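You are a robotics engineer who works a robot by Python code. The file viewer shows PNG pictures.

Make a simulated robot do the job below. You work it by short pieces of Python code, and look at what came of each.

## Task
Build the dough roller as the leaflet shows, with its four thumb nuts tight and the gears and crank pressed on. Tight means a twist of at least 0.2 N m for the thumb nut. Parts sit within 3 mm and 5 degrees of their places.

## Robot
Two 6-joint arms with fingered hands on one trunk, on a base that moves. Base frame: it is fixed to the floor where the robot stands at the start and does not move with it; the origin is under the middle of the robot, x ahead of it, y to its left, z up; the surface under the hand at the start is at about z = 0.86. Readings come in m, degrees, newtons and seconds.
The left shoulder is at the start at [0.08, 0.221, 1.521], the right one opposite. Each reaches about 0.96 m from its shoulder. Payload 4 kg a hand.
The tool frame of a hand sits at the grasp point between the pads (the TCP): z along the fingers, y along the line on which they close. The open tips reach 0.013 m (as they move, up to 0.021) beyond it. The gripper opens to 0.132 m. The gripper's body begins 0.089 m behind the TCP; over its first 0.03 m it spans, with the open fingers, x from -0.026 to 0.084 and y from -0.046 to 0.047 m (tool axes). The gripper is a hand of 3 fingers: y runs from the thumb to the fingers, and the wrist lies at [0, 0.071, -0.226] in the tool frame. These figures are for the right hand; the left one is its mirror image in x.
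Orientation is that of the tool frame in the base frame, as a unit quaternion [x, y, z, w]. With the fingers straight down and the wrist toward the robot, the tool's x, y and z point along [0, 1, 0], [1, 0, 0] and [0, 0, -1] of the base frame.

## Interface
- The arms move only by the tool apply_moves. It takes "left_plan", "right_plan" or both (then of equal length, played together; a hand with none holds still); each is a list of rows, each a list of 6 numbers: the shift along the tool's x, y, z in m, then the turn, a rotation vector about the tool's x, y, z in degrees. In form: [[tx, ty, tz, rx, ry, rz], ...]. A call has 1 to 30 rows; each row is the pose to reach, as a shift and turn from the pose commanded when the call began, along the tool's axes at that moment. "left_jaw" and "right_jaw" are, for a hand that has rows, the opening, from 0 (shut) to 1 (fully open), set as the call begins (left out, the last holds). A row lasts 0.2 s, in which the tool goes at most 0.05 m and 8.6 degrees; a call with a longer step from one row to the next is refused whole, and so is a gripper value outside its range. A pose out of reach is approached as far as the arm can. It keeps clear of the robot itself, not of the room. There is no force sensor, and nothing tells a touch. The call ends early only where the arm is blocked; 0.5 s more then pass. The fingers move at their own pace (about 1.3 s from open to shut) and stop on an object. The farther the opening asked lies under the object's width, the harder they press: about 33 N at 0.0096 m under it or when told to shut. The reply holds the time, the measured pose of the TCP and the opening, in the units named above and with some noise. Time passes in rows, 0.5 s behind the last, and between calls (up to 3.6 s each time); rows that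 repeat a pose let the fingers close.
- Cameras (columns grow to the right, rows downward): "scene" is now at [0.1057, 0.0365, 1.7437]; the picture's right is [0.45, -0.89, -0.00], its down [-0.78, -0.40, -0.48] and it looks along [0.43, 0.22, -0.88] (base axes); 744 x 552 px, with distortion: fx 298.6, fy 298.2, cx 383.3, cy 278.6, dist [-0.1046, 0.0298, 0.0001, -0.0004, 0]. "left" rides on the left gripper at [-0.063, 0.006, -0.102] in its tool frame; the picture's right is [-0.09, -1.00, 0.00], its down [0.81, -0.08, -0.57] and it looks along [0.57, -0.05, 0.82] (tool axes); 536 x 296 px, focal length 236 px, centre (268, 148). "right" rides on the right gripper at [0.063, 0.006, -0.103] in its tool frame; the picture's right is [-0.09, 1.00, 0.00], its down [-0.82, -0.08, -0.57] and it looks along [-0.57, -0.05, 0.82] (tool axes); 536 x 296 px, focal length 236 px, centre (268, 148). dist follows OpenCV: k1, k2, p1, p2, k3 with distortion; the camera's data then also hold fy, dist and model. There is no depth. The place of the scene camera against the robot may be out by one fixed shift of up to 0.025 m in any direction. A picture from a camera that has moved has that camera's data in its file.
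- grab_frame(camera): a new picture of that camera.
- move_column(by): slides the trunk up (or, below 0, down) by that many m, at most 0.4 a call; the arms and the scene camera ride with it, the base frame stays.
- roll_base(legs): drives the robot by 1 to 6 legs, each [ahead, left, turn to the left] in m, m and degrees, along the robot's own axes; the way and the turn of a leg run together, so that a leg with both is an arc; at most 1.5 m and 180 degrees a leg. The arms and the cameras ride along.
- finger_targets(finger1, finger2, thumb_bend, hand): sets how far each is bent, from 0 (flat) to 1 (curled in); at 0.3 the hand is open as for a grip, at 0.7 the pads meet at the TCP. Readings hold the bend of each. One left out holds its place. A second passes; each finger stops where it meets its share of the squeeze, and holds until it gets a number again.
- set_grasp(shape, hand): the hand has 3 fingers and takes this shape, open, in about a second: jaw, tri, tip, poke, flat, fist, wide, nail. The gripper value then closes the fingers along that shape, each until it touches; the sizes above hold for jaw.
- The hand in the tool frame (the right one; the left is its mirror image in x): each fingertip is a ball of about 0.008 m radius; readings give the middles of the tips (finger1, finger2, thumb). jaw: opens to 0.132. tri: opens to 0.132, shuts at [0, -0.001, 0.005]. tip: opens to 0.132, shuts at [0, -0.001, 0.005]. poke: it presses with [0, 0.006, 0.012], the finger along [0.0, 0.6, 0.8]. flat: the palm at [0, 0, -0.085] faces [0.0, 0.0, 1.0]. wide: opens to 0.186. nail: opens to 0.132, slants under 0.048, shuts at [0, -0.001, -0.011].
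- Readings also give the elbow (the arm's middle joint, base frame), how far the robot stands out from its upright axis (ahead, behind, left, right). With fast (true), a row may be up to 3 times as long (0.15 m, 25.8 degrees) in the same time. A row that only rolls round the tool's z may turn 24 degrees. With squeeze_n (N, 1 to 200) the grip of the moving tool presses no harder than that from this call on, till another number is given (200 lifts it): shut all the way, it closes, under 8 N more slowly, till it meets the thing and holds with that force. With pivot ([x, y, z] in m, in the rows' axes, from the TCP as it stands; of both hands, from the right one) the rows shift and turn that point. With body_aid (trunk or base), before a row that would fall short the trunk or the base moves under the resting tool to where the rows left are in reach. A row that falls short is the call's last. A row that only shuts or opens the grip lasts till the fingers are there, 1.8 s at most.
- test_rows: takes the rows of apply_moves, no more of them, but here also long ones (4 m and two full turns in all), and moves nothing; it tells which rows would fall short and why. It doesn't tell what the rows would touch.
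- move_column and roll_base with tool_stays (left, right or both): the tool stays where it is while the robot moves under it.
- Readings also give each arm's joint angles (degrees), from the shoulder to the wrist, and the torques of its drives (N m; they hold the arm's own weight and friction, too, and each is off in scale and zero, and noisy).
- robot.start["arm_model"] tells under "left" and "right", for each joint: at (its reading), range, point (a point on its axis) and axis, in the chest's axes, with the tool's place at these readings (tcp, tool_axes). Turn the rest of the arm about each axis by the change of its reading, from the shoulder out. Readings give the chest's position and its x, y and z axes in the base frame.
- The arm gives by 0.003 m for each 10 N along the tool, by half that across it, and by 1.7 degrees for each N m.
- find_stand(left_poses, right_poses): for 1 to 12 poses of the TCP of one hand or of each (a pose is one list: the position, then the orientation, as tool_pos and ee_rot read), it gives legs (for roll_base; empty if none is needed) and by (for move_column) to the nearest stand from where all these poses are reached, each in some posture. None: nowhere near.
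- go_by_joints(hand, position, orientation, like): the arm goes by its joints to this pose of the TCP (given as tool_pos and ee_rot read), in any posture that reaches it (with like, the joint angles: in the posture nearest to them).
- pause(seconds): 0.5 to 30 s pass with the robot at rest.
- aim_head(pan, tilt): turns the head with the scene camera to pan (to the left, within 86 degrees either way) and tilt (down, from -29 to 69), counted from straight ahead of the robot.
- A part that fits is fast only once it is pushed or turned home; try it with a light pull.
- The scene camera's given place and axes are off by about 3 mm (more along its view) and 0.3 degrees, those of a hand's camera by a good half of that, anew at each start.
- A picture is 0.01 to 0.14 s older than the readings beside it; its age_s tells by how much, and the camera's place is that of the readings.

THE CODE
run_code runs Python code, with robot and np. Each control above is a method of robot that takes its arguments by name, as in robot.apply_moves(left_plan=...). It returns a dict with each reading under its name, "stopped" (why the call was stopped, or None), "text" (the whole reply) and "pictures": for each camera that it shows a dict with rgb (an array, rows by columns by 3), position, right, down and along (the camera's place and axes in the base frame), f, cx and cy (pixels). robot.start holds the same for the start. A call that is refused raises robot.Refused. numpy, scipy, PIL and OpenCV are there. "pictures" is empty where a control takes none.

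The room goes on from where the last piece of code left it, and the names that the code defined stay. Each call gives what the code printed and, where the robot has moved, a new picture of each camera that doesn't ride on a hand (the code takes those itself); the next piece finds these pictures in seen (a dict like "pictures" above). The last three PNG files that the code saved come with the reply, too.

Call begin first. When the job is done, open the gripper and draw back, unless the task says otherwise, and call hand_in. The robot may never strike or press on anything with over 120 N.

Request:
begin()

```text
The code runs in /workdir/runs/start0.
time_s: 0.0
left_tool_pos: [0.7287, 0.222, 0.9901]
left_ee_rot: [0.686, 0.685, 0.174, 0.175]
left_finger_gap: 0.1317
left_shape: jaw
left_bend: [0.3, 0.3, 0.3]
left_fingertips: [[-0.0119, 0.0737, 0.0056], [0.0123, 0.0739, 0.0049], [0.0001, -0.0743, 0.0045]]
left_joint angles: [0.0, 36.7, 0.0, 56.7, 0.0, -104.6, -0.1]
left_joint torques: [-1.27, 21.28, 2.04, 6.5, -0.08, 0.01, 0.17]
left_elbow: [0.3341, 0.2225, 1.2413]
right_tool_pos: [0.6047, 0.0371, 0.9859]
right_ee_rot: [0.707, 0.708, -0.001, 0.0]
right_finger_gap: 0.1319
right_shape: jaw
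right_bend: [0.3, 0.3, 0.3]
right_fingertips: [[0.0125, 0.0731, 0.0055], [-0.0121, 0.074, 0.0057], [0.0004, -0.0743, 0.0043]]
right_joint angles: [-23.5, 51.0, 0.0, 28.4, 16.5, -115.9, 25.9]
right_joint torques: [-0.21, 29.81, -2.34, 6.49, 0.15, -0.39, -0.16]
right_elbow: [0.3677, -0.0958, 1.3106]
trunk travel left (down, up): [-0.773, 0.067]
robot x, y, heading: [-0.0002, -0.0025, 0.1]
stands out: [0.807, 0.29, 0.294, 0.314]
chest position: [0.0064, 0.0012, 1.5195]
chest axes: [[1.0, 0.0, -0.0037], [0.0, 1.0, -0.0008], [0.0037, 0.0008, 1.0]]
head pan, tilt: [26.9, 61.0]
at 0 s; pictures: scene
```

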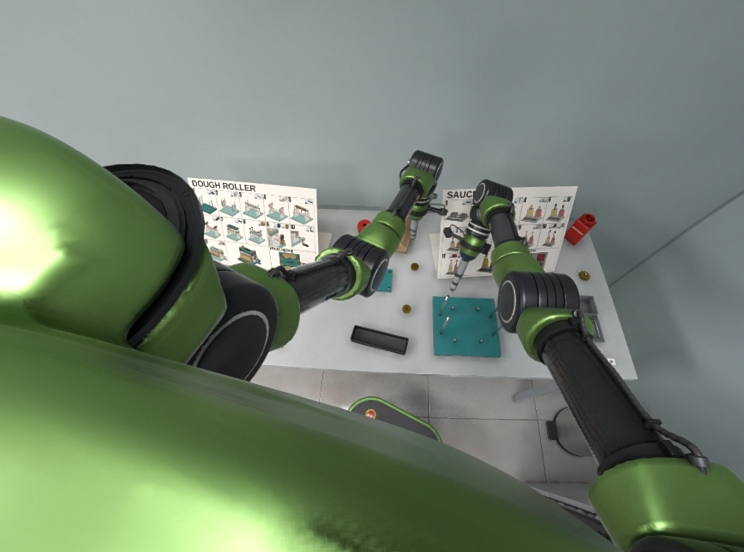

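```python
import numpy as np, cv2, json
from PIL import Image
print(robot.start.keys())
print(robot.start['arm_model'])
for k,v in robot.start['pictures'].items(): print(k,{a:b for a,b in v.items() if a!='rgb'})
def save(p,name,s=1,crop=None):
    im=p['rgb'] if isinstance(p,dict) else p
    if crop: im=im[crop[1]:crop[3],crop[0]:crop[2]]
    if s!=1: im=cv2.resize(im,None,fx=s,fy=s,interpolation=cv2.INTER_CUBIC)
    Image.fromarray(im).save(name)
r=robot.grab_frame(camera='left'); print(r.keys()); save(r['pictures']['left'],'l.png',2)
print({a:b for a,b in r['pictures']['left'].items() if a!='rgb'})
r=robot.grab_frame(camera='right'); save(r['pictures']['right'],'r.png',2)
save(robot.start['pictures']['scene'],'s.png',3,(170,140,660,400))
```

```text
dict_keys(['stopped', 'text', 'time_s', 'left_tool_pos', 'left_ee_rot', 'left_finger_gap', 'left_shape', 'left_bend', 'left_fingertips', 'left_joint angles', 'left_joint torques', 'left_elbow', 'right_tool_pos', 'right_ee_rot', 'right_finger_gap', 'right_shape', 'right_bend', 'right_fingertips', 'right_joint angles', 'right_joint torques', 'right_elbow', 'trunk travel left (down, up)', 'robot x, y, heading', 'stands out', 'chest position', 'chest axes', 'head pan, tilt', 'pictures', 'arm_model'])
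{'left': {'at': [-0.01, 36.66, 0.0, 56.69, -0.03, -104.55, -0.1], 'range': [[-107.0, 107.0], [-66.0, 124.0], [0.0, 0.0], [2.0, 147.0], [-164.0, 164.0], [-115.0, 115.0], [-172.0, 172.0]], 'point': [[0.074, 0.2196, 0.1042], [0.0744, 0.2197, 0.0006], [0.1419, 0.2197, -0.0894], [0.3298, 0.2198, -0.2766], [0.4414, 0.2199, -0.3077], [0.6735, 0.2198, -0.2932], [0.6601, 0.2199, -0.362]], 'axis': [[-0.0037, -0.0008, 1.0], [-0.0001, -1.0, -0.0008], [0.0, 0.0, 0.0], [-0.0001, -1.0, -0.0008], [-0.9981, 0.0002, -0.0621], [-0.0001, -1.0, -0.0013], [0.1907, -0.0013, 0.9817]], 'slides': [False, False, False, False, False, False, False], 'tcp': [0.721, 0.2199, -0.5248], 'tool_axes': [[0.0018, 1.0, 0.001], [0.8745, -0.0021, 0.4849], [0.4849, -0.0001, -0.8745]]}, 'right': {'at': [-23.54, 51.0, 0.0, 28.44, 16.52, -115.92, 25.87], 'range': [[-107.0, 107.0], [-66.0, 124.0], [0.0, 0.0], [2.0, 147.0], [-164.0, 164.0], [-115.0, 115.0], [-172.0, 172.0]], 'point': [[0.074, -0.2221, 0.1039], [0.0744, -0.222, 0.0002], [0.1548, -0.187, -0.0702], [0.3642, -0.0959, -0.2051], [0.4567, -0.0557, -0.2621], [0.6665, 0.0356, -0.3039], [0.6218, 0.0357, -0.3578]], 'axis': [[0.0037, 0.0008, -1.0], [0.3993, -0.9168, 0.0008], [0.0, 0.0, 0.0], [0.3993, -0.9168, 0.0008], [0.9019, 0.3927, -0.1797], [0.3361, -0.8996, -0.2789], [-0.6381, 0.0003, -0.7699]], 'slides': [False, False, False, False, False, False, False], 'tcp': [0.5971, 0.0357, -0.5299], 'tool_axes': [[-0.0002, 1.0, 0.0005], [1.0, 0.0002, 0.0061], [0.0061, 0.0005, -1.0]]}}
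scene {'position': array([0.1057, 0.0365, 1.7437]), 'right': array([ 0.4524, -0.8918, -0.001 ]), 'down': array([-0.7814, -0.3959, -0.4823]), 'along': array([ 0.4298,  0.219 , -0.876 ]), 'f': 298.6, 'cx': 383.3, 'cy': 278.6, 'fy': 298.2, 'dist': array([-1.046e-01,  2.980e-02,  1.000e-04, -4.000e-04,  0.000e+00]), 'model': 'radial', 'age_s': 0.028}
right {'position': array([0.6111, 0.1008, 1.0872]), 'right': array([ 0.9958, -0.0916, -0.002 ]), 'down': array([-0.0737, -0.8145,  0.5755]), 'along': array([-0.0543, -0.5729, -0.8178]), 'f': 235.9, 'cx': 268.0, 'cy': 148.0, 'age_s': 0.037}
left {'position': array([0.6846, 0.1587, 1.0826]), 'right': array([-0.8741, -0.0898, -0.4774]), 'down': array([-0.3393,  0.8161,  0.4678]), 'along': array([ 0.3476,  0.5709, -0.7439]), 'f': 235.9, 'cx': 268.0, 'cy': 148.0, 'age_s': 0.052}
dict_keys(['stopped', 'text', 'taken', 'pictures'])
{'position': array([0.6846, 0.1587, 1.0826]), 'right': array([-0.8741, -0.0898, -0.4774]), 'down': array([-0.3393,  0.8161,  0.4678]), 'along': array([ 0.3476,  0.5709, -0.7439]), 'f': 235.9, 'cx': 268.0, 'cy': 148.0, 'age_s': 0.052}
at 0 s; pictures: l.png, r.png, s.png
```

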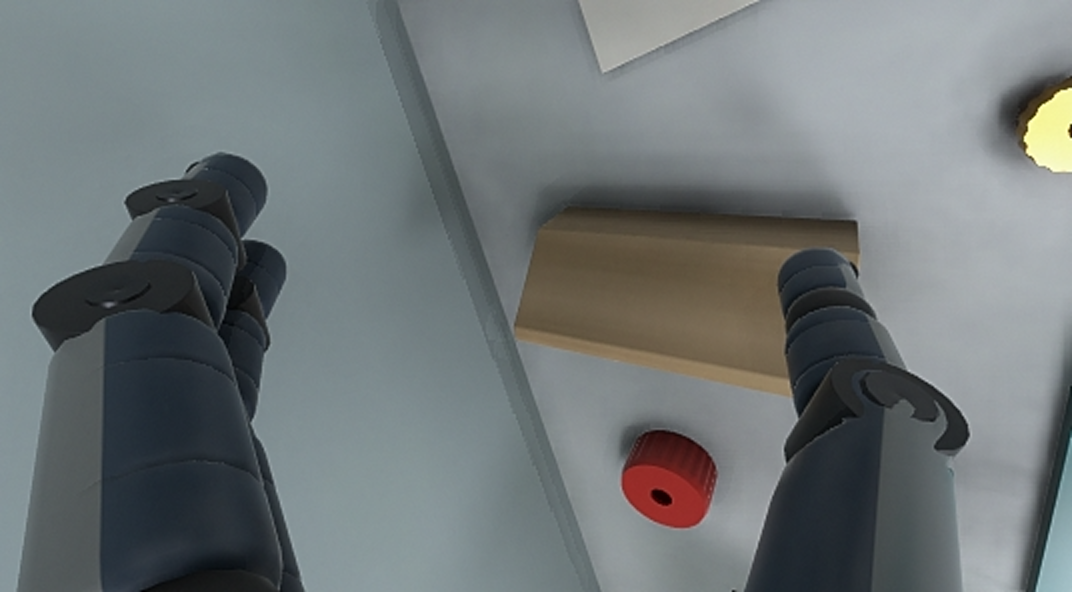

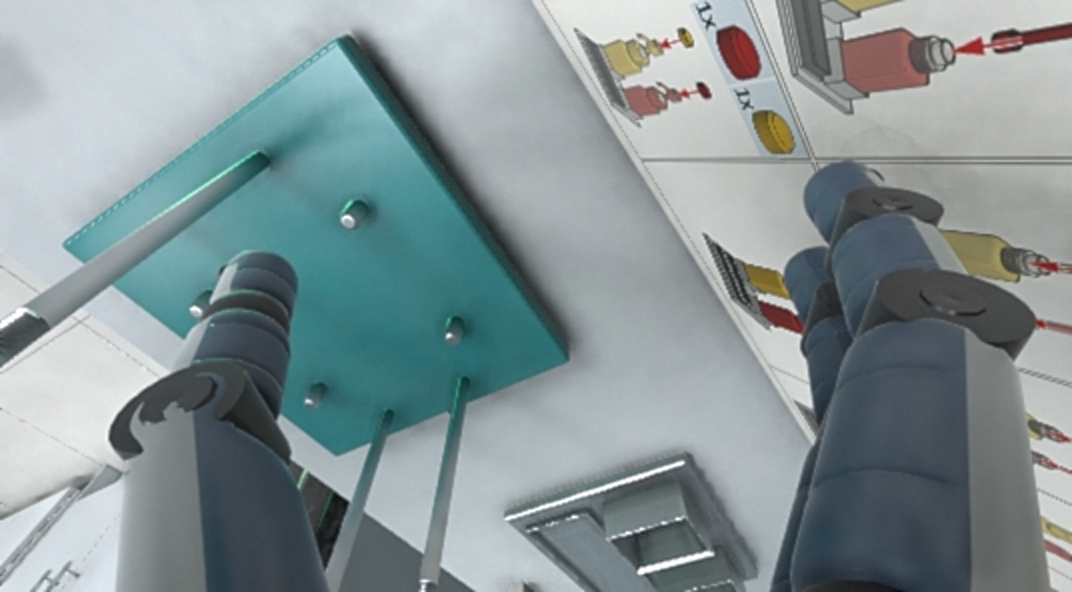

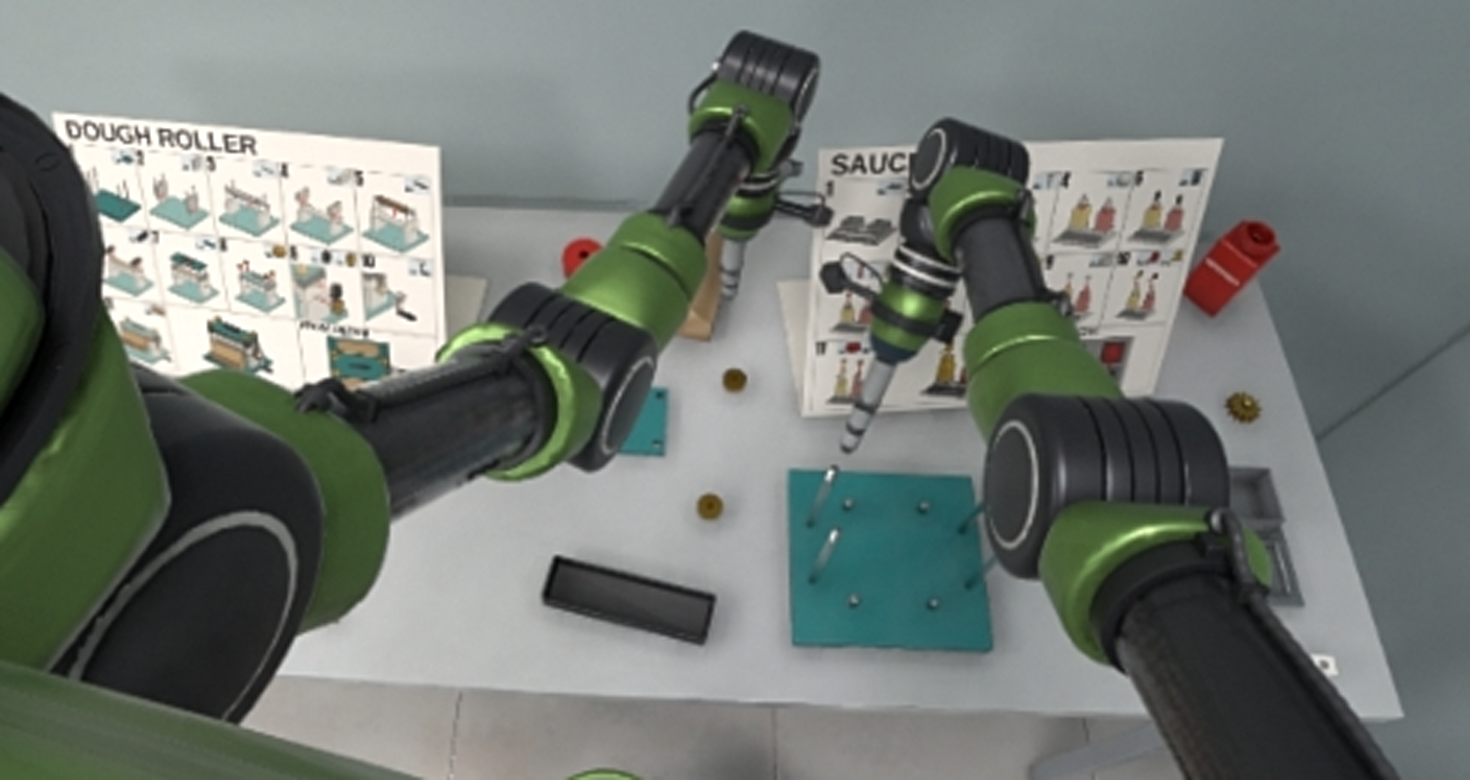

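```python
import time
src = r'''
import numpy as np, cv2
from PIL import Image
from scipy.spatial.transform import Rotation as Rot, Slerp
np.set_printoptions(precision=4,suppress=True,linewidth=150)
def K(p):
    return np.array([[p['f'],0,p['cx']],[0,p.get('fy',p['f']),p['cy']],[0,0,1.]])
def Rc(p): return np.array([p['right'],p['down'],p['along']],float)
def ray(p,u,v):
    d=p.get('dist',None)
    if d is not None:
        xy=cv2.undistortPointsIter(np.array([[[u,v]]],float),K(p),np.array(d,float),None,None,(3,50,1e-10))[0,0]
    else: xy=np.array([(u-p['cx'])/p['f'],(v-p['cy'])/p['f']])
    r=Rc(p).T@np.array([xy[0],xy[1],1.]); return r/np.linalg.norm(r)
def onz(p,u,v,z):
    r=ray(p,u,v); o=np.array(p['position']); return o+r*(z-o[2])/r[2]
def proj(p,P):
    P=np.atleast_2d(np.array(P,float)); c=(P-np.array(p['position']))@Rc(p).T
    d=p.get('dist',None)
    if d is None: d=np.zeros(5)
    uv,_=cv2.projectPoints(c.reshape(-1,1,3),np.zeros(3),np.zeros(3),K(p),np.array(d,float))
    return uv.reshape(-1,2)
def tri(obs):
    A=np.zeros((3,3));b=np.zeros(3);L=[]
    for p,u,v in obs:
        r=ray(p,u,v);o=np.array(p['position']);M=np.eye(3)-np.outer(r,r);A+=M;b+=M@o;L.append((M,o))
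    x=np.linalg.solve(A,b); return x,[round(float(np.linalg.norm(M@(x-o))),4) for M,o in L]
def save(p,name,s=1,crop=None,rot=0):
    im=p['rgb'] if isinstance(p,dict) else p
    if crop: im=im[max(0,crop[1]):crop[3],max(0,crop[0]):crop[2]]
    if s!=1: im=cv2.resize(im,None,fx=s,fy=s,interpolation=cv2.INTER_CUBIC)
    if rot: im=np.rot90(im,rot)
    Image.fromarray(np.ascontiguousarray(im)).save(name)
'''
open('h1.py','w').write(src); exec(src)
s=robot.start['pictures']['scene']
for n,(u,v) in dict(tfr=(637,379),tfl=(262,366),tbr=(588,212),tbl=(318,209),b1=(433,297),b2=(434,354),b3=(501,356),b4=(494,298)).items():
    print(n,onz(s,u,v,0.86))
```

```text
tfr [ 0.5769 -0.5882  0.86  ]
tfl [0.1113 0.4448 0.86  ]
tbr [ 1.195  -0.3483  0.86  ]
tbl [0.702  0.6273 0.86  ]
b1 [0.5514 0.0809 0.86  ]
b2 [0.378  0.0055 0.86  ]
b3 [ 0.4618 -0.18    0.86  ]
b4 [ 0.6394 -0.1025  0.86  ]
at 0 s; pictures: none, as the robot has not moved
```

```python
src2 = r'''
from scipy.optimize import least_squares
AM=robot.start['arm_model']
class S: pass
st=S(); st.r=dict(robot.start); st.cmd={}
def upd(r):
    for k,v in r.items():
        if k not in('pictures',): st.r[k]=v
    if r.get('stopped'): print('STOPPED:',r['stopped'])
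    return r
def meas(h): return np.array(st.r[h+'_tool_pos'],float),Rot.from_quat(st.r[h+'_ee_rot'])
def sync(h=None):
    for hh in ([h] if h else ['left','right']): st.cmd[hh]=meas(hh)
def chest():
    return np.array(st.r['chest position'],float),np.array(st.r['chest axes'],float).T
def fk_c(h,q,full=False):
    m=AM[h];R=np.eye(3);t=np.zeros(3);pts=[]
    for i in range(7):
        a=np.array(m['axis'][i]);p=np.array(m['point'][i]);pts.append(R@p+t)
        if np.linalg.norm(a)<.5: continue
        Ri=Rot.from_rotvec(a/np.linalg.norm(a)*np.radians(q[i]-m['at'][i])).as_matrix()
        t=R@(p-Ri@p)+t;R=R@Ri
    P=R@np.array(m['tcp'])+t;O=R@np.array(m['tool_axes']).T
    return (P,O,pts) if full else (P,O)
def fk(h,q,ch=None):
    c,C=ch or chest();P,O,pts=fk_c(h,q,True)
    return c+C@P,Rot.from_matrix(C@O),[c+C@x for x in pts]
IDX=[0,1,3,4,5,6]
def ik(h,pos,rot,q0=None,ch=None):
    c,C=ch or chest();Pt=C.T@(np.array(pos)-c);Ot=C.T@rot.as_matrix()
    rg=np.array(AM[h]['range'])[IDX]
    if q0 is None:q0=st.r[h+'_joint angles']
    x0=np.clip(np.array(q0,float)[IDX],rg[:,0]+.01,rg[:,1]-.01)
    def f(x):
        q=np.zeros(7);q[IDX]=x;P,O=fk_c(h,q)
        return np.r_[(P-Pt)*1000,np.degrees(Rot.from_matrix(O@Ot.T).as_rotvec())*3]
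    s=least_squares(f,x0,bounds=(rg[:,0],rg[:,1]),max_nfev=40);q=np.zeros(7);q[IDX]=s.x
    return q,float(np.linalg.norm(s.fun))
def ikall(h,pos,rot,ch=None):
    out=[]
    for a in(-90,0,90):
      for b in(-70,70):
        for c_ in (-120,0,120):
          q,e=ik(h,pos,rot,[0,30,0,70,a,b,c_],ch)
          if e<2 and not any(np.abs(q-o).max()<3 for o in out): out.append(q)
    return out
def rel(c0,p,R):
    p0,R0=c0
    return list(R0.inv().apply(np.array(p)-p0))+list(np.degrees((R0.inv()*R).as_rotvec()))
def path(c0,wps,step=0.03,ang=6):
    out=[];p0,R0=c0
    for p,R in wps:
        p=np.array(p,float);R=R0 if R is None else R
        rv=(R0.inv()*R).as_rotvec()
        n=max(1,int(np.ceil(max(np.linalg.norm(p-p0)/step,np.degrees(np.linalg.norm(rv))/ang)-1e-6)))
        for i in range(1,n+1): out.append((p0+(p-p0)*i/n,R0*Rot.from_rotvec(rv*i/n)))
        p0,R0=p,R
    return out
def play(h,poses,jaw=None,**kw):
    r=None
    for i in range(0,len(poses),30):
        ch=poses[i:i+30];rows=[[float(x) for x in rel(st.cmd[h],p,R)] for p,R in ch]
        a={h+'_plan':rows};a.update(kw)
        if jaw is not None and i==0:a[h+'_jaw']=float(jaw)
        r=upd(robot.apply_moves(**a));st.cmd[h]=ch[-1];st.last=r
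        if r.get('stopped'):
            print(r['text'][:600]);sync(h);break
    return r
def move(h,p=None,R=None,d=None,step=0.03,ang=6,jaw=None,hold=0,quiet=False,**kw):
    p0,R0=st.cmd[h]
    p=p0.copy() if p is None else np.array(p,float)
    if d is not None:p=p+np.array(d,float)
    ps=path(st.cmd[h],[(p,R)],step,ang);ps+=[ps[-1]]*hold
    r=play(h,ps,jaw,**kw)
    if not quiet: show(h)
    return r
def show(h):
    p,R=meas(h);pc,Rm=st.cmd[h]
    print(h,'pos',p,'err mm',np.round((p-pc)*1000,1),'deg',np.round(np.degrees((R*Rm.inv()).as_rotvec()),1),'gap',st.r[h+'_finger_gap'],'q',st.r[h+'_joint angles'])
def test(h,wps):
    rows=[[float(x) for x in rel(st.cmd[h],p,R)] for p,R in wps]
    return robot.test_rows(**{h+'_plan':rows})['text']
def grab(c): return robot.grab_frame(camera=c)['pictures'][c]
def gj(h,p,R,like=None):
    a=dict(hand=h,position=[float(x) for x in p],orientation=[float(x) for x in R.as_quat()])
    if like is not None:a['like']=[float(x) for x in like]
    r=upd(robot.go_by_joints(**a));st.cmd[h]=(np.array(p,float),R);st.last=r
    if r.get('stopped'):sync(h)
    show(h);return r
def Rzy(z,y):
    z=np.array(z,float);z/=np.linalg.norm(z);y=np.array(y,float);y-=z*(y@z);y/=np.linalg.norm(y)
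    return Rot.from_matrix(np.c_[np.cross(y,z),y,z])
'''
open('h2.py','w').write(src2); exec(src2)
sync()
for h in('left','right'):
    print(fk(h,st.r[h+'_joint angles'])[0],meas(h)[0])
    p,R=meas(h)
    print(np.array(ikall(h,p,R)).round(0))
for yaw in range(-180,180,30):
    R=Rzy([0,0,-1],[np.cos(np.radians(yaw)),np.sin(np.radians(yaw)),0])
    print(yaw,[q.round(0).tolist() for q in ikall('right',[0.5,-0.15,0.95],R)])
```

```text
[0.7257 0.2207 0.9923] [0.7287 0.222  0.9901]
[[   0.   38.    0.   55.    0. -104.   -0.]]
[0.6016 0.0359 0.9871] [0.6047 0.0371 0.9859]
[[ -23.   54.    0.   22.   16. -113.   25.]
 [ -23.   54.    0.   22. -164.  113. -155.]]
-180 [[-11.0, -4.0, 0.0, 106.0, -8.0, -63.0, -167.0]]
-150 [[-6.0, -3.0, 0.0, 105.0, -163.0, 65.0, -26.0], [-6.0, -3.0, 0.0, 105.0, 17.0, -65.0, 154.0]]
-120 [[-1.0, 0.0, 0.0, 101.0, 34.0, -80.0, 122.0], [-1.0, 1.0, 0.0, 101.0, -146.0, 80.0, -58.0]]
-90 [[-0.0, 6.0, 0.0, 95.0, -140.0, 98.0, -83.0], [-0.0, 6.0, 0.0, 95.0, 40.0, -98.0, 97.0]]
-60 [[-1.0, 11.0, 0.0, 88.0, 38.0, -115.0, 73.0], [-1.0, 11.0, 0.0, 88.0, -142.0, 115.0, -107.0]]
-30 []
0 []
30 []
60 []
90 [[-19.0, 9.0, 0.0, 90.0, -40.0, -109.0, -82.0], [-19.0, 9.0, 0.0, 90.0, 140.0, 109.0, 98.0]]
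120 [[-19.0, 4.0, 0.0, 97.0, -39.0, -91.0, -105.0], [-19.0, 4.0, 0.0, 97.0, 141.0, 91.0, 75.0]]
150 [[-17.0, -1.0, 0.0, 103.0, -29.0, -74.0, -132.0], [-17.0, -1.0, 0.0, 103.0, 151.0, 74.0, 48.0]]
at 0 s; pictures: none, as the robot has not moved
```

```python
def Rt(yaw,tilt):
    # y along yaw (deg, base), fingers down, then fingers tilted toward +y by tilt
    R=Rzy([0,0,-1],[np.cos(np.radians(yaw)),np.sin(np.radians(yaw)),0])
    return R*Rot.from_rotvec([-np.radians(tilt),0,0])
print(Rt(0,30).as_matrix())
wr=[([0.60,0.03,1.10],Rt(0,35)),([0.56,-0.02,1.25],Rt(0,70)),([0.55,-0.42,1.30],Rt(-20,80))]
wl=[([0.70,0.23,1.12],Rt(0,50)),([0.62,0.25,1.27],Rt(0,75)),([0.35,0.62,1.30],Rt(50,80))]
print(test('right',wr));print(test('left',wl))
for h,w in(('right',wr),('left',wl)):
    q=st.r[h+'_joint angles']
    for p,R in w:
        q,e=ik(h,p,R,q);print(q.round(0),round(e,1),fk(h,q)[2][3])
```

```text
[[ 0.     0.866  0.5  ]
 [ 1.     0.     0.   ]
 [ 0.     0.5   -0.866]]
right hand would fall short: row 1, 2, 3 (row 1: joint 5 at its end (1 is at the shoulder); short by 0.115 m and 35.0 degrees; another posture of the arm reaches the last pose; with body_aid the robot looks for a place from which the rows are in reach)
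right fingertips at the last pose, as now bent (base frame): [[0.567, -0.417, 1.373], [0.559, -0.439, 1.373], [0.538, -0.418, 1.226]]
left hand would fall short: row 3 (row 3: joint 3 at its end (1 is at the shoulder); short by 0.24 m and 27.0 degrees; another posture of the arm reaches the last pose; with body_aid the robot looks for a place from which the rows are in reach)
left fingertips at the last pose, as now bent (base frame): [[0.368, 0.624, 1.373], [0.35, 0.64, 1.373], [0.342, 0.611, 1.226]]
[ -30.   21.    0.   96.    2. -115.   31.] 22.5 [ 0.2299 -0.1358  1.1841]
[ -35.   10.    0.  130.  -18. -113.   24.] 0.0 [ 0.1662 -0.1619  1.1573]
[  25.    5.    0.  140.    3. -105.   -3.] 0.0 [ 0.1474 -0.252   1.15  ]
[   1.   22.    0.   97.    0. -109.   -1.] 0.0 [0.2556 0.2241 1.1857]
[   5.    9.    0.  132.    3. -106.   -3.] 0.0 [0.1763 0.229  1.1551]
[  61.    2.    0.  144.    7. -106.   -6.] 0.0 [0.106  0.2655 1.1462]
at 0 s; pictures: scene
```

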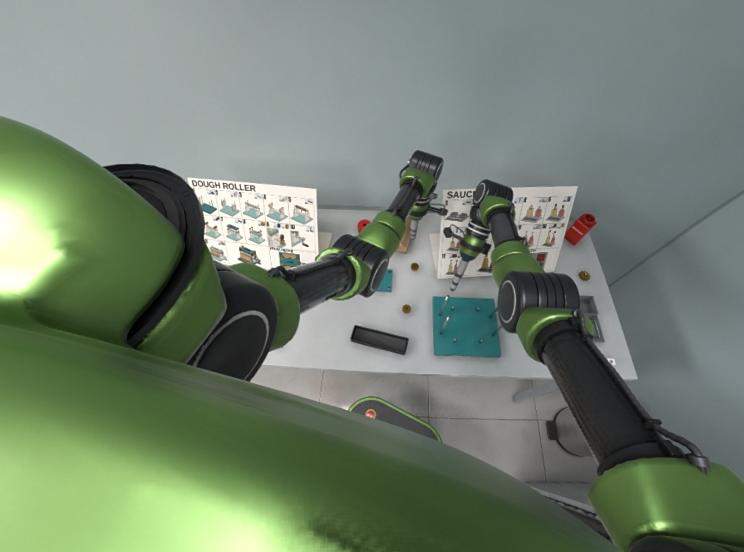

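```python
s=seen['scene'];pr=grab('right')
print(tri([(s,170+811/3,140+524/3),(pr,132,80)]))
print(tri([(s,170+849/3,140+504/3),(pr,175.5,109)]))
print(tri([(s,170+790/3,140+470/3),(pr,171,18)]))
print(tri([(s,170+971/3,140+477/3),(pr,284,179)]))
b=onz(s,170+811/3,140+524/3,0.872)
for z in np.arange(0.95,1.05,.01): print(z,(proj(s,[b[0],b[1],z])[0]-[170,140])*3)
print(b)
for t,dz in((10,0.03),(20,0.05),(30,0.08),(45,0.12),(60,0.2)):
    print(t,ik('right',[0.605,0.037,0.986+dz],Rt(0,t)))
```

```text
(array([0.4897, 0.0397, 0.8897]), [0.0038, 0.0038])
(array([0.5229, 0.0132, 0.8986]), [0.0045, 0.0045])
(array([0.5377, 0.0823, 0.8893]), [0.0034, 0.0034])
(array([ 0.6163, -0.0954,  0.8816]), [0.0062, 0.0062])
0.95 [824.468  493.7727]
0.96 [826.346  489.5536]
0.97 [828.2618 485.2469]
0.98 [830.2163 480.8499]
0.99 [832.2109 476.3598]
1.0 [834.2467 471.7738]
1.01 [836.3249 467.0887]
1.02 [838.4469 462.3015]
1.03 [840.614  457.4089]
1.04 [842.8276 452.4075]
1.05 [845.0891 447.2937]
[0.4989 0.0361 0.872 ]
10 (array([ -25.131 ,   49.6411,    0.    ,   34.7547,   13.7129, -115.    ,   29.0108]), 26.83339683270161)
20 (array([ -27.0725,   29.5007,    0.    ,   74.306 ,    9.916 , -115.    ,   31.793 ]), 25.083043749372216)
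30 (array([ -28.9346,   24.7505,    0.    ,   86.5435,    4.9332, -115.    ,   31.4879]), 17.659312420932174)
45 (array([ -31.8716,   21.1237,    0.    ,   97.7693,   -2.8907, -114.614 ,   30.5647]), 7.82202641813543e-12)
60 (array([ -35.2965,   18.5596,    0.    ,  110.0646,  -12.2616, -111.6202,   29.0529]), 6.894918216386259e-13)
at 0 s; pictures: none, as the robot has not moved
```

```python
upd(robot.move_column(by=0.06));sync();show('right');show('left');print(st.r['chest position'],st.r['trunk travel left (down, up)'])
p=st.cmd['right'][0]
wr=[(p+[0,0,0.0],Rt(0,30)),(p+[0,0,0.08],Rt(0,48)),([0.60,-0.05,1.28],Rt(0,72)),([0.58,-0.50,1.32],Rt(-30,75))]
p=st.cmd['left'][0]
wl=[(p+[-0.02,0.01,0.1],Rt(0,50)),([0.66,0.26,1.30],Rt(0,72)),([0.30,0.75,1.32],Rt(65,75))]
print(test('right',wr));print(test('left',wl))
```

```text
right pos [0.6045 0.0389 1.0451] err mm [0. 0. 0.] deg [0. 0. 0.] gap 0.1319 q [-23.6, 51.2, 0.0, 27.9, 16.5, -115.7, 25.8]
left pos [0.7284 0.2225 1.0486] err mm [0. 0. 0.] deg [0. 0. 0.] gap 0.1317 q [0.0, 36.6, 0.0, 56.8, 0.0, -104.7, -0.1]
[0.0062, 0.0006, 1.5809] [-0.833, 0.007]
right hand would fall short: row 1, 2, 3, 4 (row 1: joint 5 at its end (1 is at the shoulder); short by 0.001 m and 30.0 degrees; another posture of the arm reaches the last pose; with body_aid the robot looks for a place from which the rows are in reach)
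right fingertips at the last pose, as now bent (base frame): [[0.603, -0.505, 1.392], [0.591, -0.526, 1.392], [0.563, -0.496, 1.248]]
every row is in reach
left fingertips at the last pose, as now bent (base frame): [[0.318, 0.763, 1.393], [0.296, 0.774, 1.393], [0.291, 0.733, 1.249]]
at 1 s; pictures: scene
```

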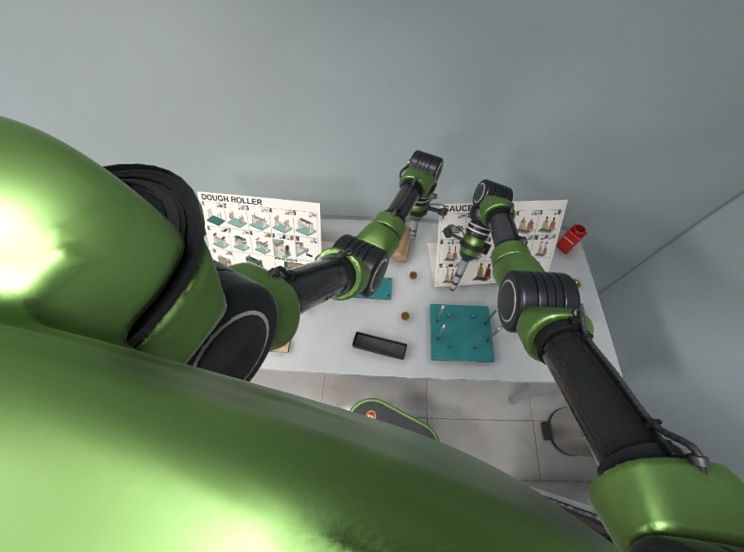

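```python
s0=robot.start['pictures']['scene'];s1=seen['scene']
print(onz(s0,437.5,278.5,0.865),onz(s0,553,272,0.865))
print(tri([(s0,577.5,186),(s1,567.5,200)]),tri([(s0,316.5,188.5),(s1,321,203)]))
def jpath(h,qs,n=10):
    q0=np.array(st.r[h+'_joint angles'],float);out=[]
    P0,R0,_=fk(h,q0);pc,Rcm=st.cmd[h];dp=pc-P0;dR=Rcm*R0.inv()
    for q1 in qs:
        q1=np.array(q1,float)
        for i in range(1,n+1):
            P,R,_=fk(h,q0+(q1-q0)*i/n);out.append((P+dp,dR*R))
        q0=q1
    return out
nT=np.array([0.911,0.411,0])
ps=jpath('right',[[-23.6,30,0,76,10,-111,26],[-23.6,20,0,115,0,-108,20]],8)
for P,R in ps:
    f=P+R.apply([0,0.08,0.01]);t=P+R.apply([0,-0.08,0.01]);print(P,f,round(f@nT,3),t)
print(test('right',ps))
```

```text
[0.6198 0.0933 0.865 ] [ 0.8303 -0.2642  0.865 ]
(array([ 0.9471, -0.1857,  1.1363]), [0.0001, 0.0001]) (array([0.5758, 0.485 , 1.1411]), [0.0012, 0.0012])
[0.6161 0.0404 1.0459] [0.6966 0.0405 1.0413] 0.651 [0.5369 0.0405 1.0305]
[0.6263 0.0412 1.0485] [0.7069 0.0412 1.0494] 0.661 [0.5484 0.0417 1.0278]
[0.635  0.0414 1.053 ] [0.7154 0.0412 1.0595] 0.669 [0.5587 0.0424 1.027 ]
[0.6422 0.0409 1.0594] [0.7219 0.0403 1.0713] 0.674 [0.5679 0.0425 1.0282]
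[0.6478 0.0397 1.0675] [0.7265 0.0386 1.0849] 0.678 [0.5758 0.0421 1.0314]
[0.6518 0.0377 1.0774] [0.7291 0.036  1.1001] 0.679 [0.5824 0.041  1.0365]
[0.6541 0.035  1.089 ] [0.7297 0.0325 1.1169] 0.678 [0.5877 0.0393 1.0435]
[0.6546 0.0316 1.1023] [0.7281 0.0282 1.1352] 0.675 [0.5915 0.0369 1.0524]
[0.6609 0.0299 1.124 ] [0.7318 0.0265 1.1622] 0.678 [0.6016 0.0355 1.0697]
[0.6655 0.0274 1.1468] [0.7334 0.0239 1.19  ] 0.678 [0.6103 0.0334 1.0883]
[0.6683 0.0242 1.1704] [0.7329 0.0205 1.2186] 0.676 [0.6175 0.0306 1.1081]
[0.6692 0.0202 1.1949] [0.7301 0.0161 1.2476] 0.672 [0.6232 0.0271 1.1291]
[0.6683 0.0154 1.22  ] [0.7252 0.0108 1.277 ] 0.665 [0.6272 0.0229 1.1511]
[0.6654 0.0097 1.2457] [0.718  0.0046 1.3066] 0.656 [0.6294 0.0178 1.174 ]
[0.6606 0.0033 1.2717] [ 0.7085 -0.0025  1.3362] 0.644 [0.6299 0.012  1.1976]
[ 0.6538 -0.0041  1.2979] [ 0.6969 -0.0105  1.3657] 0.631 [0.6286 0.0054 1.2219]
every row is in reach
right fingertips at the last pose, as now bent (base frame): [[0.686, -0.002, 1.367], [0.688, -0.026, 1.363], [0.622, 0.001, 1.231]]
at 1 s; pictures: scene
```

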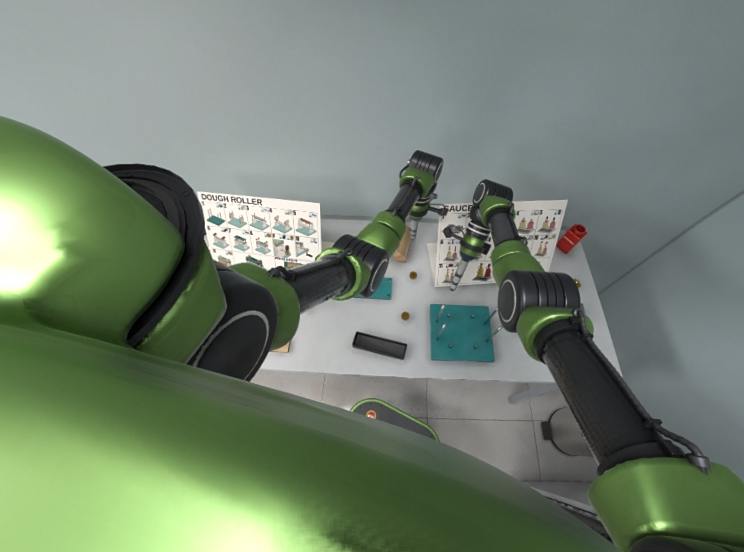

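```python
play('right',ps);show('right')
ps=jpath('right',[[35,20,0,115,0,-100,0]],14);print(test('right',ps))
play('right',ps);show('right')
play('left',path(st.cmd['left'],wl));show('left')
```

```text
right pos [ 0.6502 -0.0076  1.2998] err mm [-3.6 -3.5  1.9] deg [0.  0.3 0. ] gap 0.1319 q [-23.5, 19.9, 0.0, 115.8, 0.1, -108.7, 19.9]
every row is in reach
right fingertips at the last pose, as now bent (base frame): [[0.628, -0.587, 1.395], [0.614, -0.607, 1.395], [0.588, -0.574, 1.252]]
right pos [ 0.5997 -0.5852  1.3252] err mm [-5.2 -5.4  1.4] deg [ 0.2 -0.2  0.2] gap 0.1319 q [35.3, 19.7, 0.0, 115.1, 0.4, -99.7, -0.2]
left pos [0.2961 0.7473 1.321 ] err mm [-3.9 -2.7  1. ] deg [-0.1 -0.2  0.1] gap 0.1317 q [69.4, 11.3, 0.0, 126.6, 2.8, -102.8, -2.7]
at 17 s; pictures: scene
```

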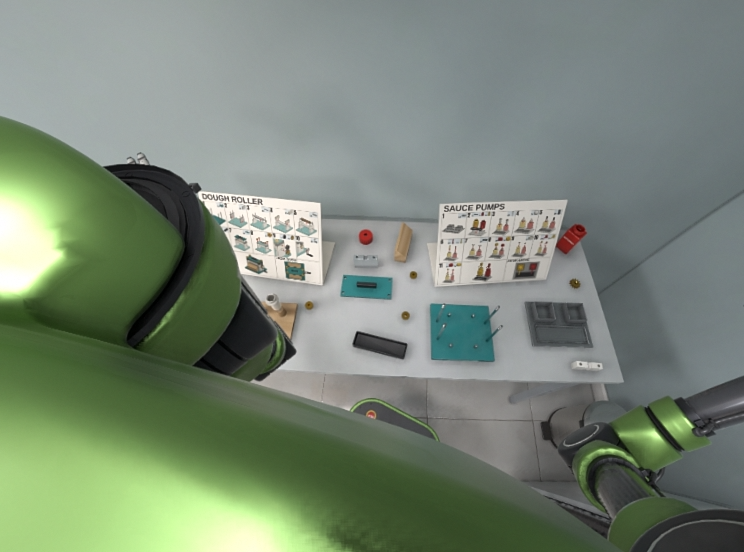

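```python
print(st.last['text'])
save(seen['scene'],'s.png',3,(170,170,660,400))
r=upd(robot.roll_base(legs=[[0,0,24.3]]));print(r['text'])
r=upd(robot.aim_head(pan=0,tilt=55));sync()
```

```text
time_s: 17.1
left_tool_pos: [0.2961, 0.7473, 1.321]
left_ee_rot: [0.17, 0.775, 0.594, 0.133]
left_finger_gap: 0.1317
left_shape: jaw
left_bend: [0.3, 0.3, 0.3]
left_fingertips: [[-0.0119, 0.0737, 0.0056], [0.0123, 0.0739, 0.0049], [0.0001, -0.0743, 0.0045]]
left_joint angles: [69.4, 11.3, 0.0, 126.6, 2.8, -102.8, -2.7]
left_joint torques: [-0.79, 12.94, 1.79, 5.22, -0.14, 0.85, 0.2]
left_elbow: [0.1184, 0.3241, 1.2219]
right_tool_pos: [0.5995, -0.5842, 1.3266]
right_ee_rot: [0.704, 0.366, 0.281, 0.54]
right_finger_gap: 0.1319
right_shape: jaw
right_bend: [0.3, 0.3, 0.3]
right_fingertips: [[0.0125, 0.0731, 0.0055], [-0.0121, 0.074, 0.0057], [0.0004, -0.0743, 0.0043]]
right_joint angles: [35.0, 19.9, 0.0, 114.8, 0.0, -99.7, 0.1]
right_joint torques: [-0.44, 19.66, -2.31, 6.44, -0.04, 0.83, -0.13]
right_elbow: [0.2141, -0.3143, 1.2413]
left joints allow a turn about the tool's z of: [340.0, -330.0]
trunk travel left (down, up): [-0.833, 0.007]
robot x, y, heading: [-0.0002, -0.0025, 0.1]
stands out: [0.639, 0.29, 0.786, 0.618]
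chest position: [0.0036, 0.0015, 1.579]
chest axes: [[1.0, 0.0, -0.0016], [0.0, 1.0, -0.0008], [0.0016, 0.0008, 1.0]]
head pan, tilt: [26.9, 61.0]
time_s: 18.9
left_tool_pos: [-0.0363, 0.8026, 1.322]
left_ee_rot: [0.002, 0.792, 0.611, 0.004]
left_finger_gap: 0.1317
left_shape: jaw
left_bend: [0.3, 0.3, 0.3]
left_fingertips: [[-0.0119, 0.0737, 0.0056], [0.0123, 0.0739, 0.0049], [0.0001, -0.0743, 0.0045]]
left_joint angles: [69.4, 11.3, 0.0, 126.7, 2.8, -102.7, -2.7]
left_joint torques: [-1.15, 12.89, 1.66, 5.92, -0.16, 0.82, 0.24]
left_elbow: [-0.0239, 0.3447, 1.2202]
right_tool_pos: [0.7883, -0.2843, 1.3258]
right_ee_rot: [0.612, 0.506, 0.387, 0.469]
right_finger_gap: 0.1319
right_shape: jaw
right_bend: [0.3, 0.3, 0.3]
right_fingertips: [[0.0125, 0.0731, 0.0055], [-0.0121, 0.074, 0.0057], [0.0004, -0.0743, 0.0043]]
right_joint angles: [35.0, 19.9, 0.0, 114.8, 0.0, -99.7, 0.1]
right_joint torques: [0.02, 19.22, -2.25, 6.78, 0.08, 0.83, -0.17]
right_elbow: [0.3247, -0.1976, 1.2406]
trunk travel left (down, up): [-0.832, 0.008]
robot x, y, heading: [-0.0009, -0.0008, 24.4]
stands out: [0.639, 0.29, 0.784, 0.619]
chest position: [0.0039, 0.001, 1.579]
chest axes: [[0.9114, 0.4116, -0.0018], [-0.4116, 0.9114, 0.0003], [0.0018, 0.0005, 1.0]]
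head pan, tilt: [26.9, 61.0]
at 20 s; pictures: scene, s.png
```

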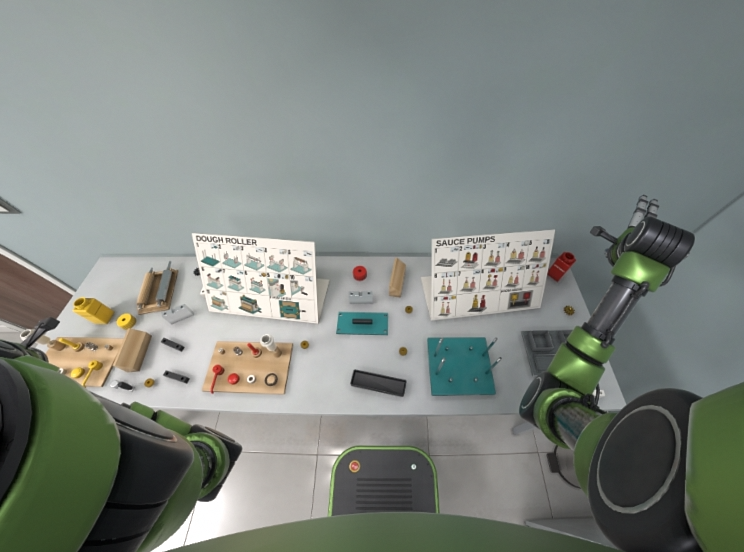

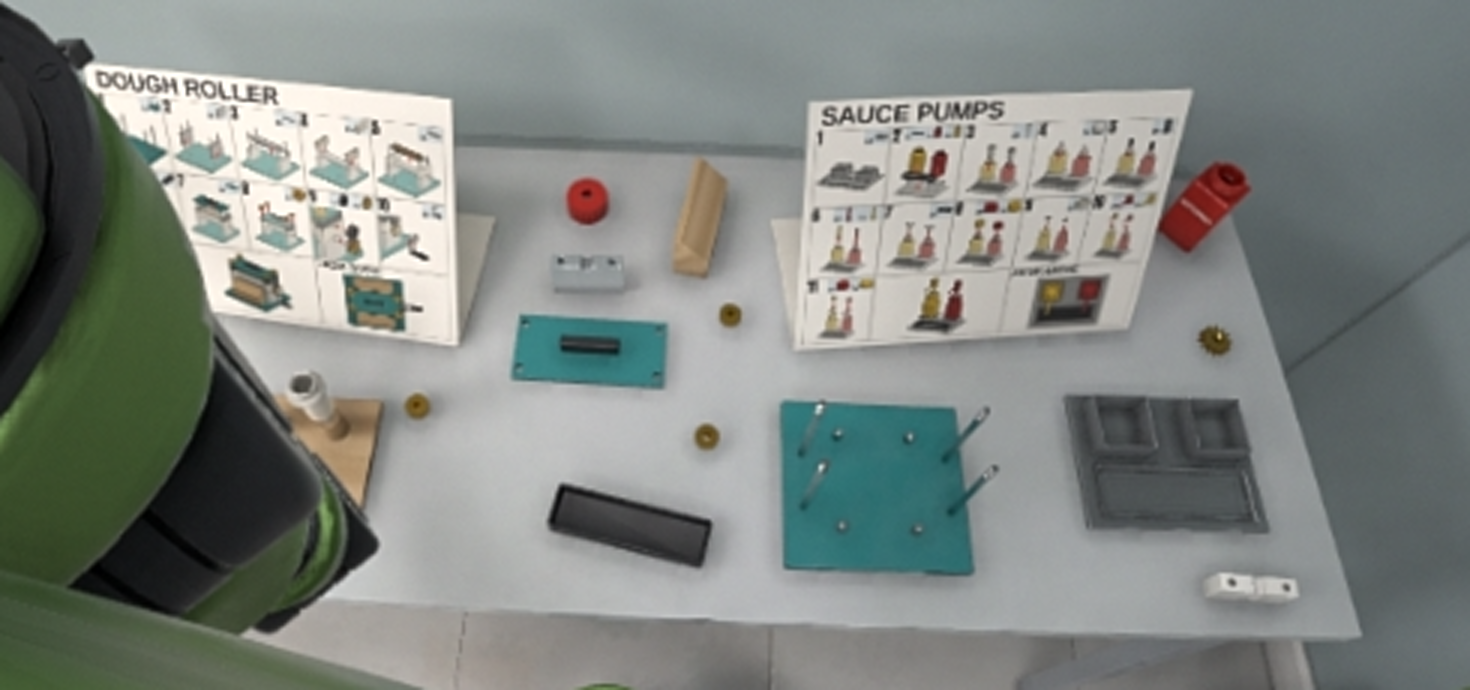

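```python
src3=r'''
TH=24.3
RT=Rot.from_euler('z',-TH,degrees=True)   # base -> table
def tp(p):
    q=dict(p)
    for k in('position','right','down','along'): q[k]=RT.apply(np.array(p[k],float))
    return q
def meas(h): return RT.apply(np.array(st.r[h+'_tool_pos'],float)),RT*Rot.from_quat(st.r[h+'_ee_rot'])
def chest():
    C=np.array(st.r['chest axes'],float).T
    return RT.apply(np.array(st.r['chest position'],float)),RT.as_matrix()@Rot.from_matrix(C).as_matrix()
def grab(c): return tp(robot.grab_frame(camera=c)['pictures'][c])
def gj(h,p,R,like=None):
    a=dict(hand=h,position=[float(x) for x in RT.inv().apply(p)],orientation=[float(x) for x in (RT.inv()*R).as_quat()])
    if like is not None:a['like']=[float(x) for x in like]
    r=upd(robot.go_by_joints(**a));st.cmd[h]=(np.array(p,float),R);st.last=r
    if r.get('stopped'):sync(h)
    show(h);return r
def base():
    x,y,t=st.r['robot x, y, heading'];p=RT.apply([x,y,0]);return np.array([p[0],p[1],t-TH])
def drive(x,y,t=0,**kw):
    b=base();d=Rot.from_euler('z',-b[2],degrees=True).apply([x-b[0],y-b[1],0]);dt=t-b[2]
    if abs(dt)<3: legs=[[float(d[0]),float(d[1]),float(dt)]]
    else: legs=[[float(d[0]),float(d[1]),0.],[0.,0.,float(dt)]]
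    r=upd(robot.roll_base(legs=legs,**kw));sync();st.last=r;print('base',base());return r
def column(z,**kw):
    r=upd(robot.move_column(by=float(z-st.r['chest position'][2]),**kw));sync();print('chest',chest()[0]);return r
def head(p,t):
    r=upd(robot.aim_head(pan=p,tilt=t));return grab('scene')
def Rt(yaw,tilt=0):
    R=Rzy([0,0,-1],[np.cos(np.radians(yaw)),np.sin(np.radians(yaw)),0])
    return R*Rot.from_rotvec([-np.radians(tilt),0,0])
def jpath(h,qs,n=None):
    q0=np.array(st.r[h+'_joint angles'],float);out=[]
    P0,R0,_=fk(h,q0);pc,Rcm=st.cmd[h];dp=pc-P0;dR=Rcm*R0.inv()
    for q1 in qs:
        q1=np.array(q1,float);m=n or 2
        while True:
            seg=[fk(h,q0+(q1-q0)*i/m)[:2] for i in range(m+1)]
            if all(np.linalg.norm(a[0]-b[0])<0.045 and (a[1].inv()*b[1]).magnitude()<np.radians(7.5) for a,b in zip(seg,seg[1:])):break
            m+=max(1,m//5)
        out+=[(P+dp,dR*R) for P,R in seg[1:]]
        q0=q1
    return out
def ortho(p,x0,x1,y0,y1,z,res=0.001):
    xs=np.arange(x1,x0,-res);ys=np.arange(y1,y0,-res)
    Y,X=np.meshgrid(ys,xs);P=np.c_[X.ravel(),Y.ravel(),np.full(X.size,z)]
    uv=projf(p,P).astype(np.float32)
    return cv2.remap(p['rgb'],uv[:,0].reshape(X.shape),uv[:,1].reshape(X.shape),cv2.INTER_CUBIC)
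def projf(p,P):
    c=(np.atleast_2d(P)-np.array(p['position']))@Rc(p).T
    z=np.maximum(c[:,2],1e-4);x=c[:,0]/z;y=c[:,1]/z
    d=p.get('dist',None)
    if d is not None:
        r2=x*x+y*y;k=1+d[0]*r2+d[1]*r2*r2
        x,y=x*k+2*d[2]*x*y+d[3]*(r2+2*x*x),y*k+d[2]*(r2+2*y*y)+2*d[3]*x*y
    return np.c_[x*p['f']+p['cx'],y*p.get('fy',p['f'])+p['cy']]
def ogrid(p,name,x0,x1,y0,y1,z,res=0.001,g=0.05):
    im=ortho(p,x0,x1,y0,y1,z,res).copy()
    for x in np.arange(np.ceil(x0/g)*g,x1,g):
        v=int(round((x1-x)/res));cv2.line(im,(0,v),(12,v),(255,0,0),1);cv2.putText(im,'%.3g'%round(x,4),(14,v+4),0,0.4,(255,0,0),1)
        for y in np.arange(np.ceil(y0/g)*g,y1,g):
            u=int(round((y1-y)/res));cv2.drawMarker(im,(u,v),(255,0,255),0,5,1)
    for y in np.arange(np.ceil(y0/g)*g,y1,g):
        u=int(round((y1-y)/res));cv2.line(im,(u,0),(u,10),(255,0,0),1);cv2.putText(im,'%.3g'%round(y,4),(u-14,22),0,0.4,(255,0,0),1)
    Image.fromarray(im).save(name)
'''
open('h3.py','w').write(src3);exec(src3);sync()
s=grab('scene');S_all0=s
ogrid(s,'o.png',0.25,1.0,-0.85,1.45,0.87,0.0015,0.1)
save(s,'s.png',5,(20,220,340,420))
print(base(),meas('left')[0])
```

```text
[-0.0011 -0.0004  0.1   ] [0.2975 0.7466 1.3225]
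at 20 s; pictures: o.png, s.png
```

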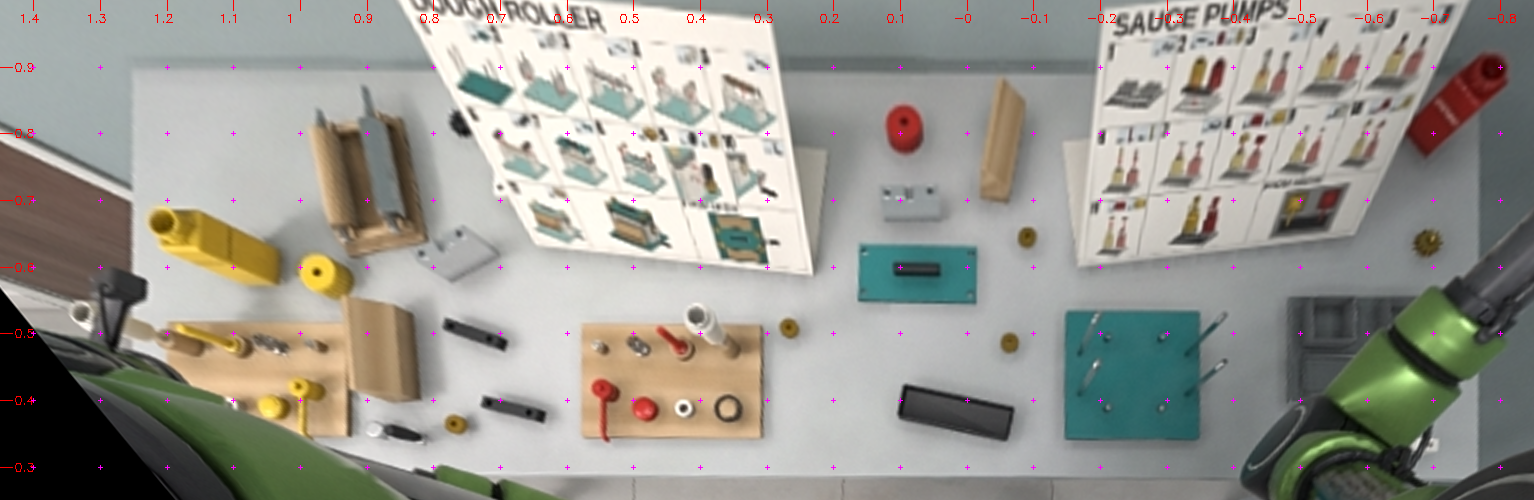

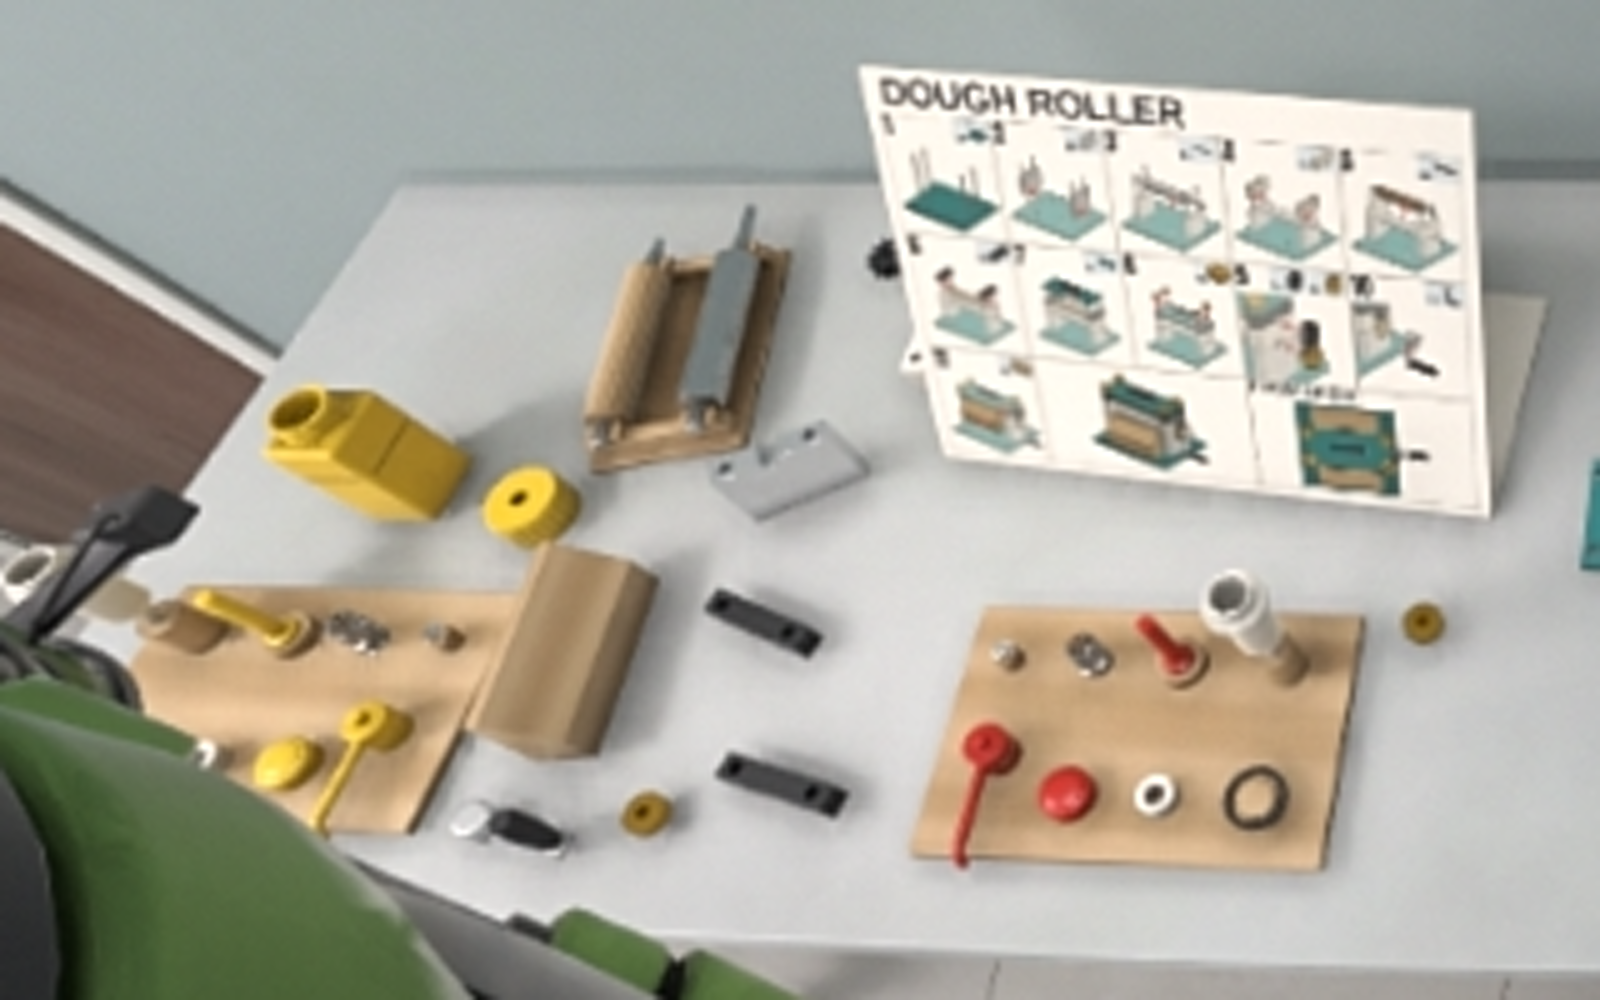

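```python
s=head(60,35);save(s,'a.png',1.5)
s=head(-60,35);save(s,'b.png',1.5)
s=head(0,55)
```

```text
at 26 s; pictures: scene, a.png, b.png
```

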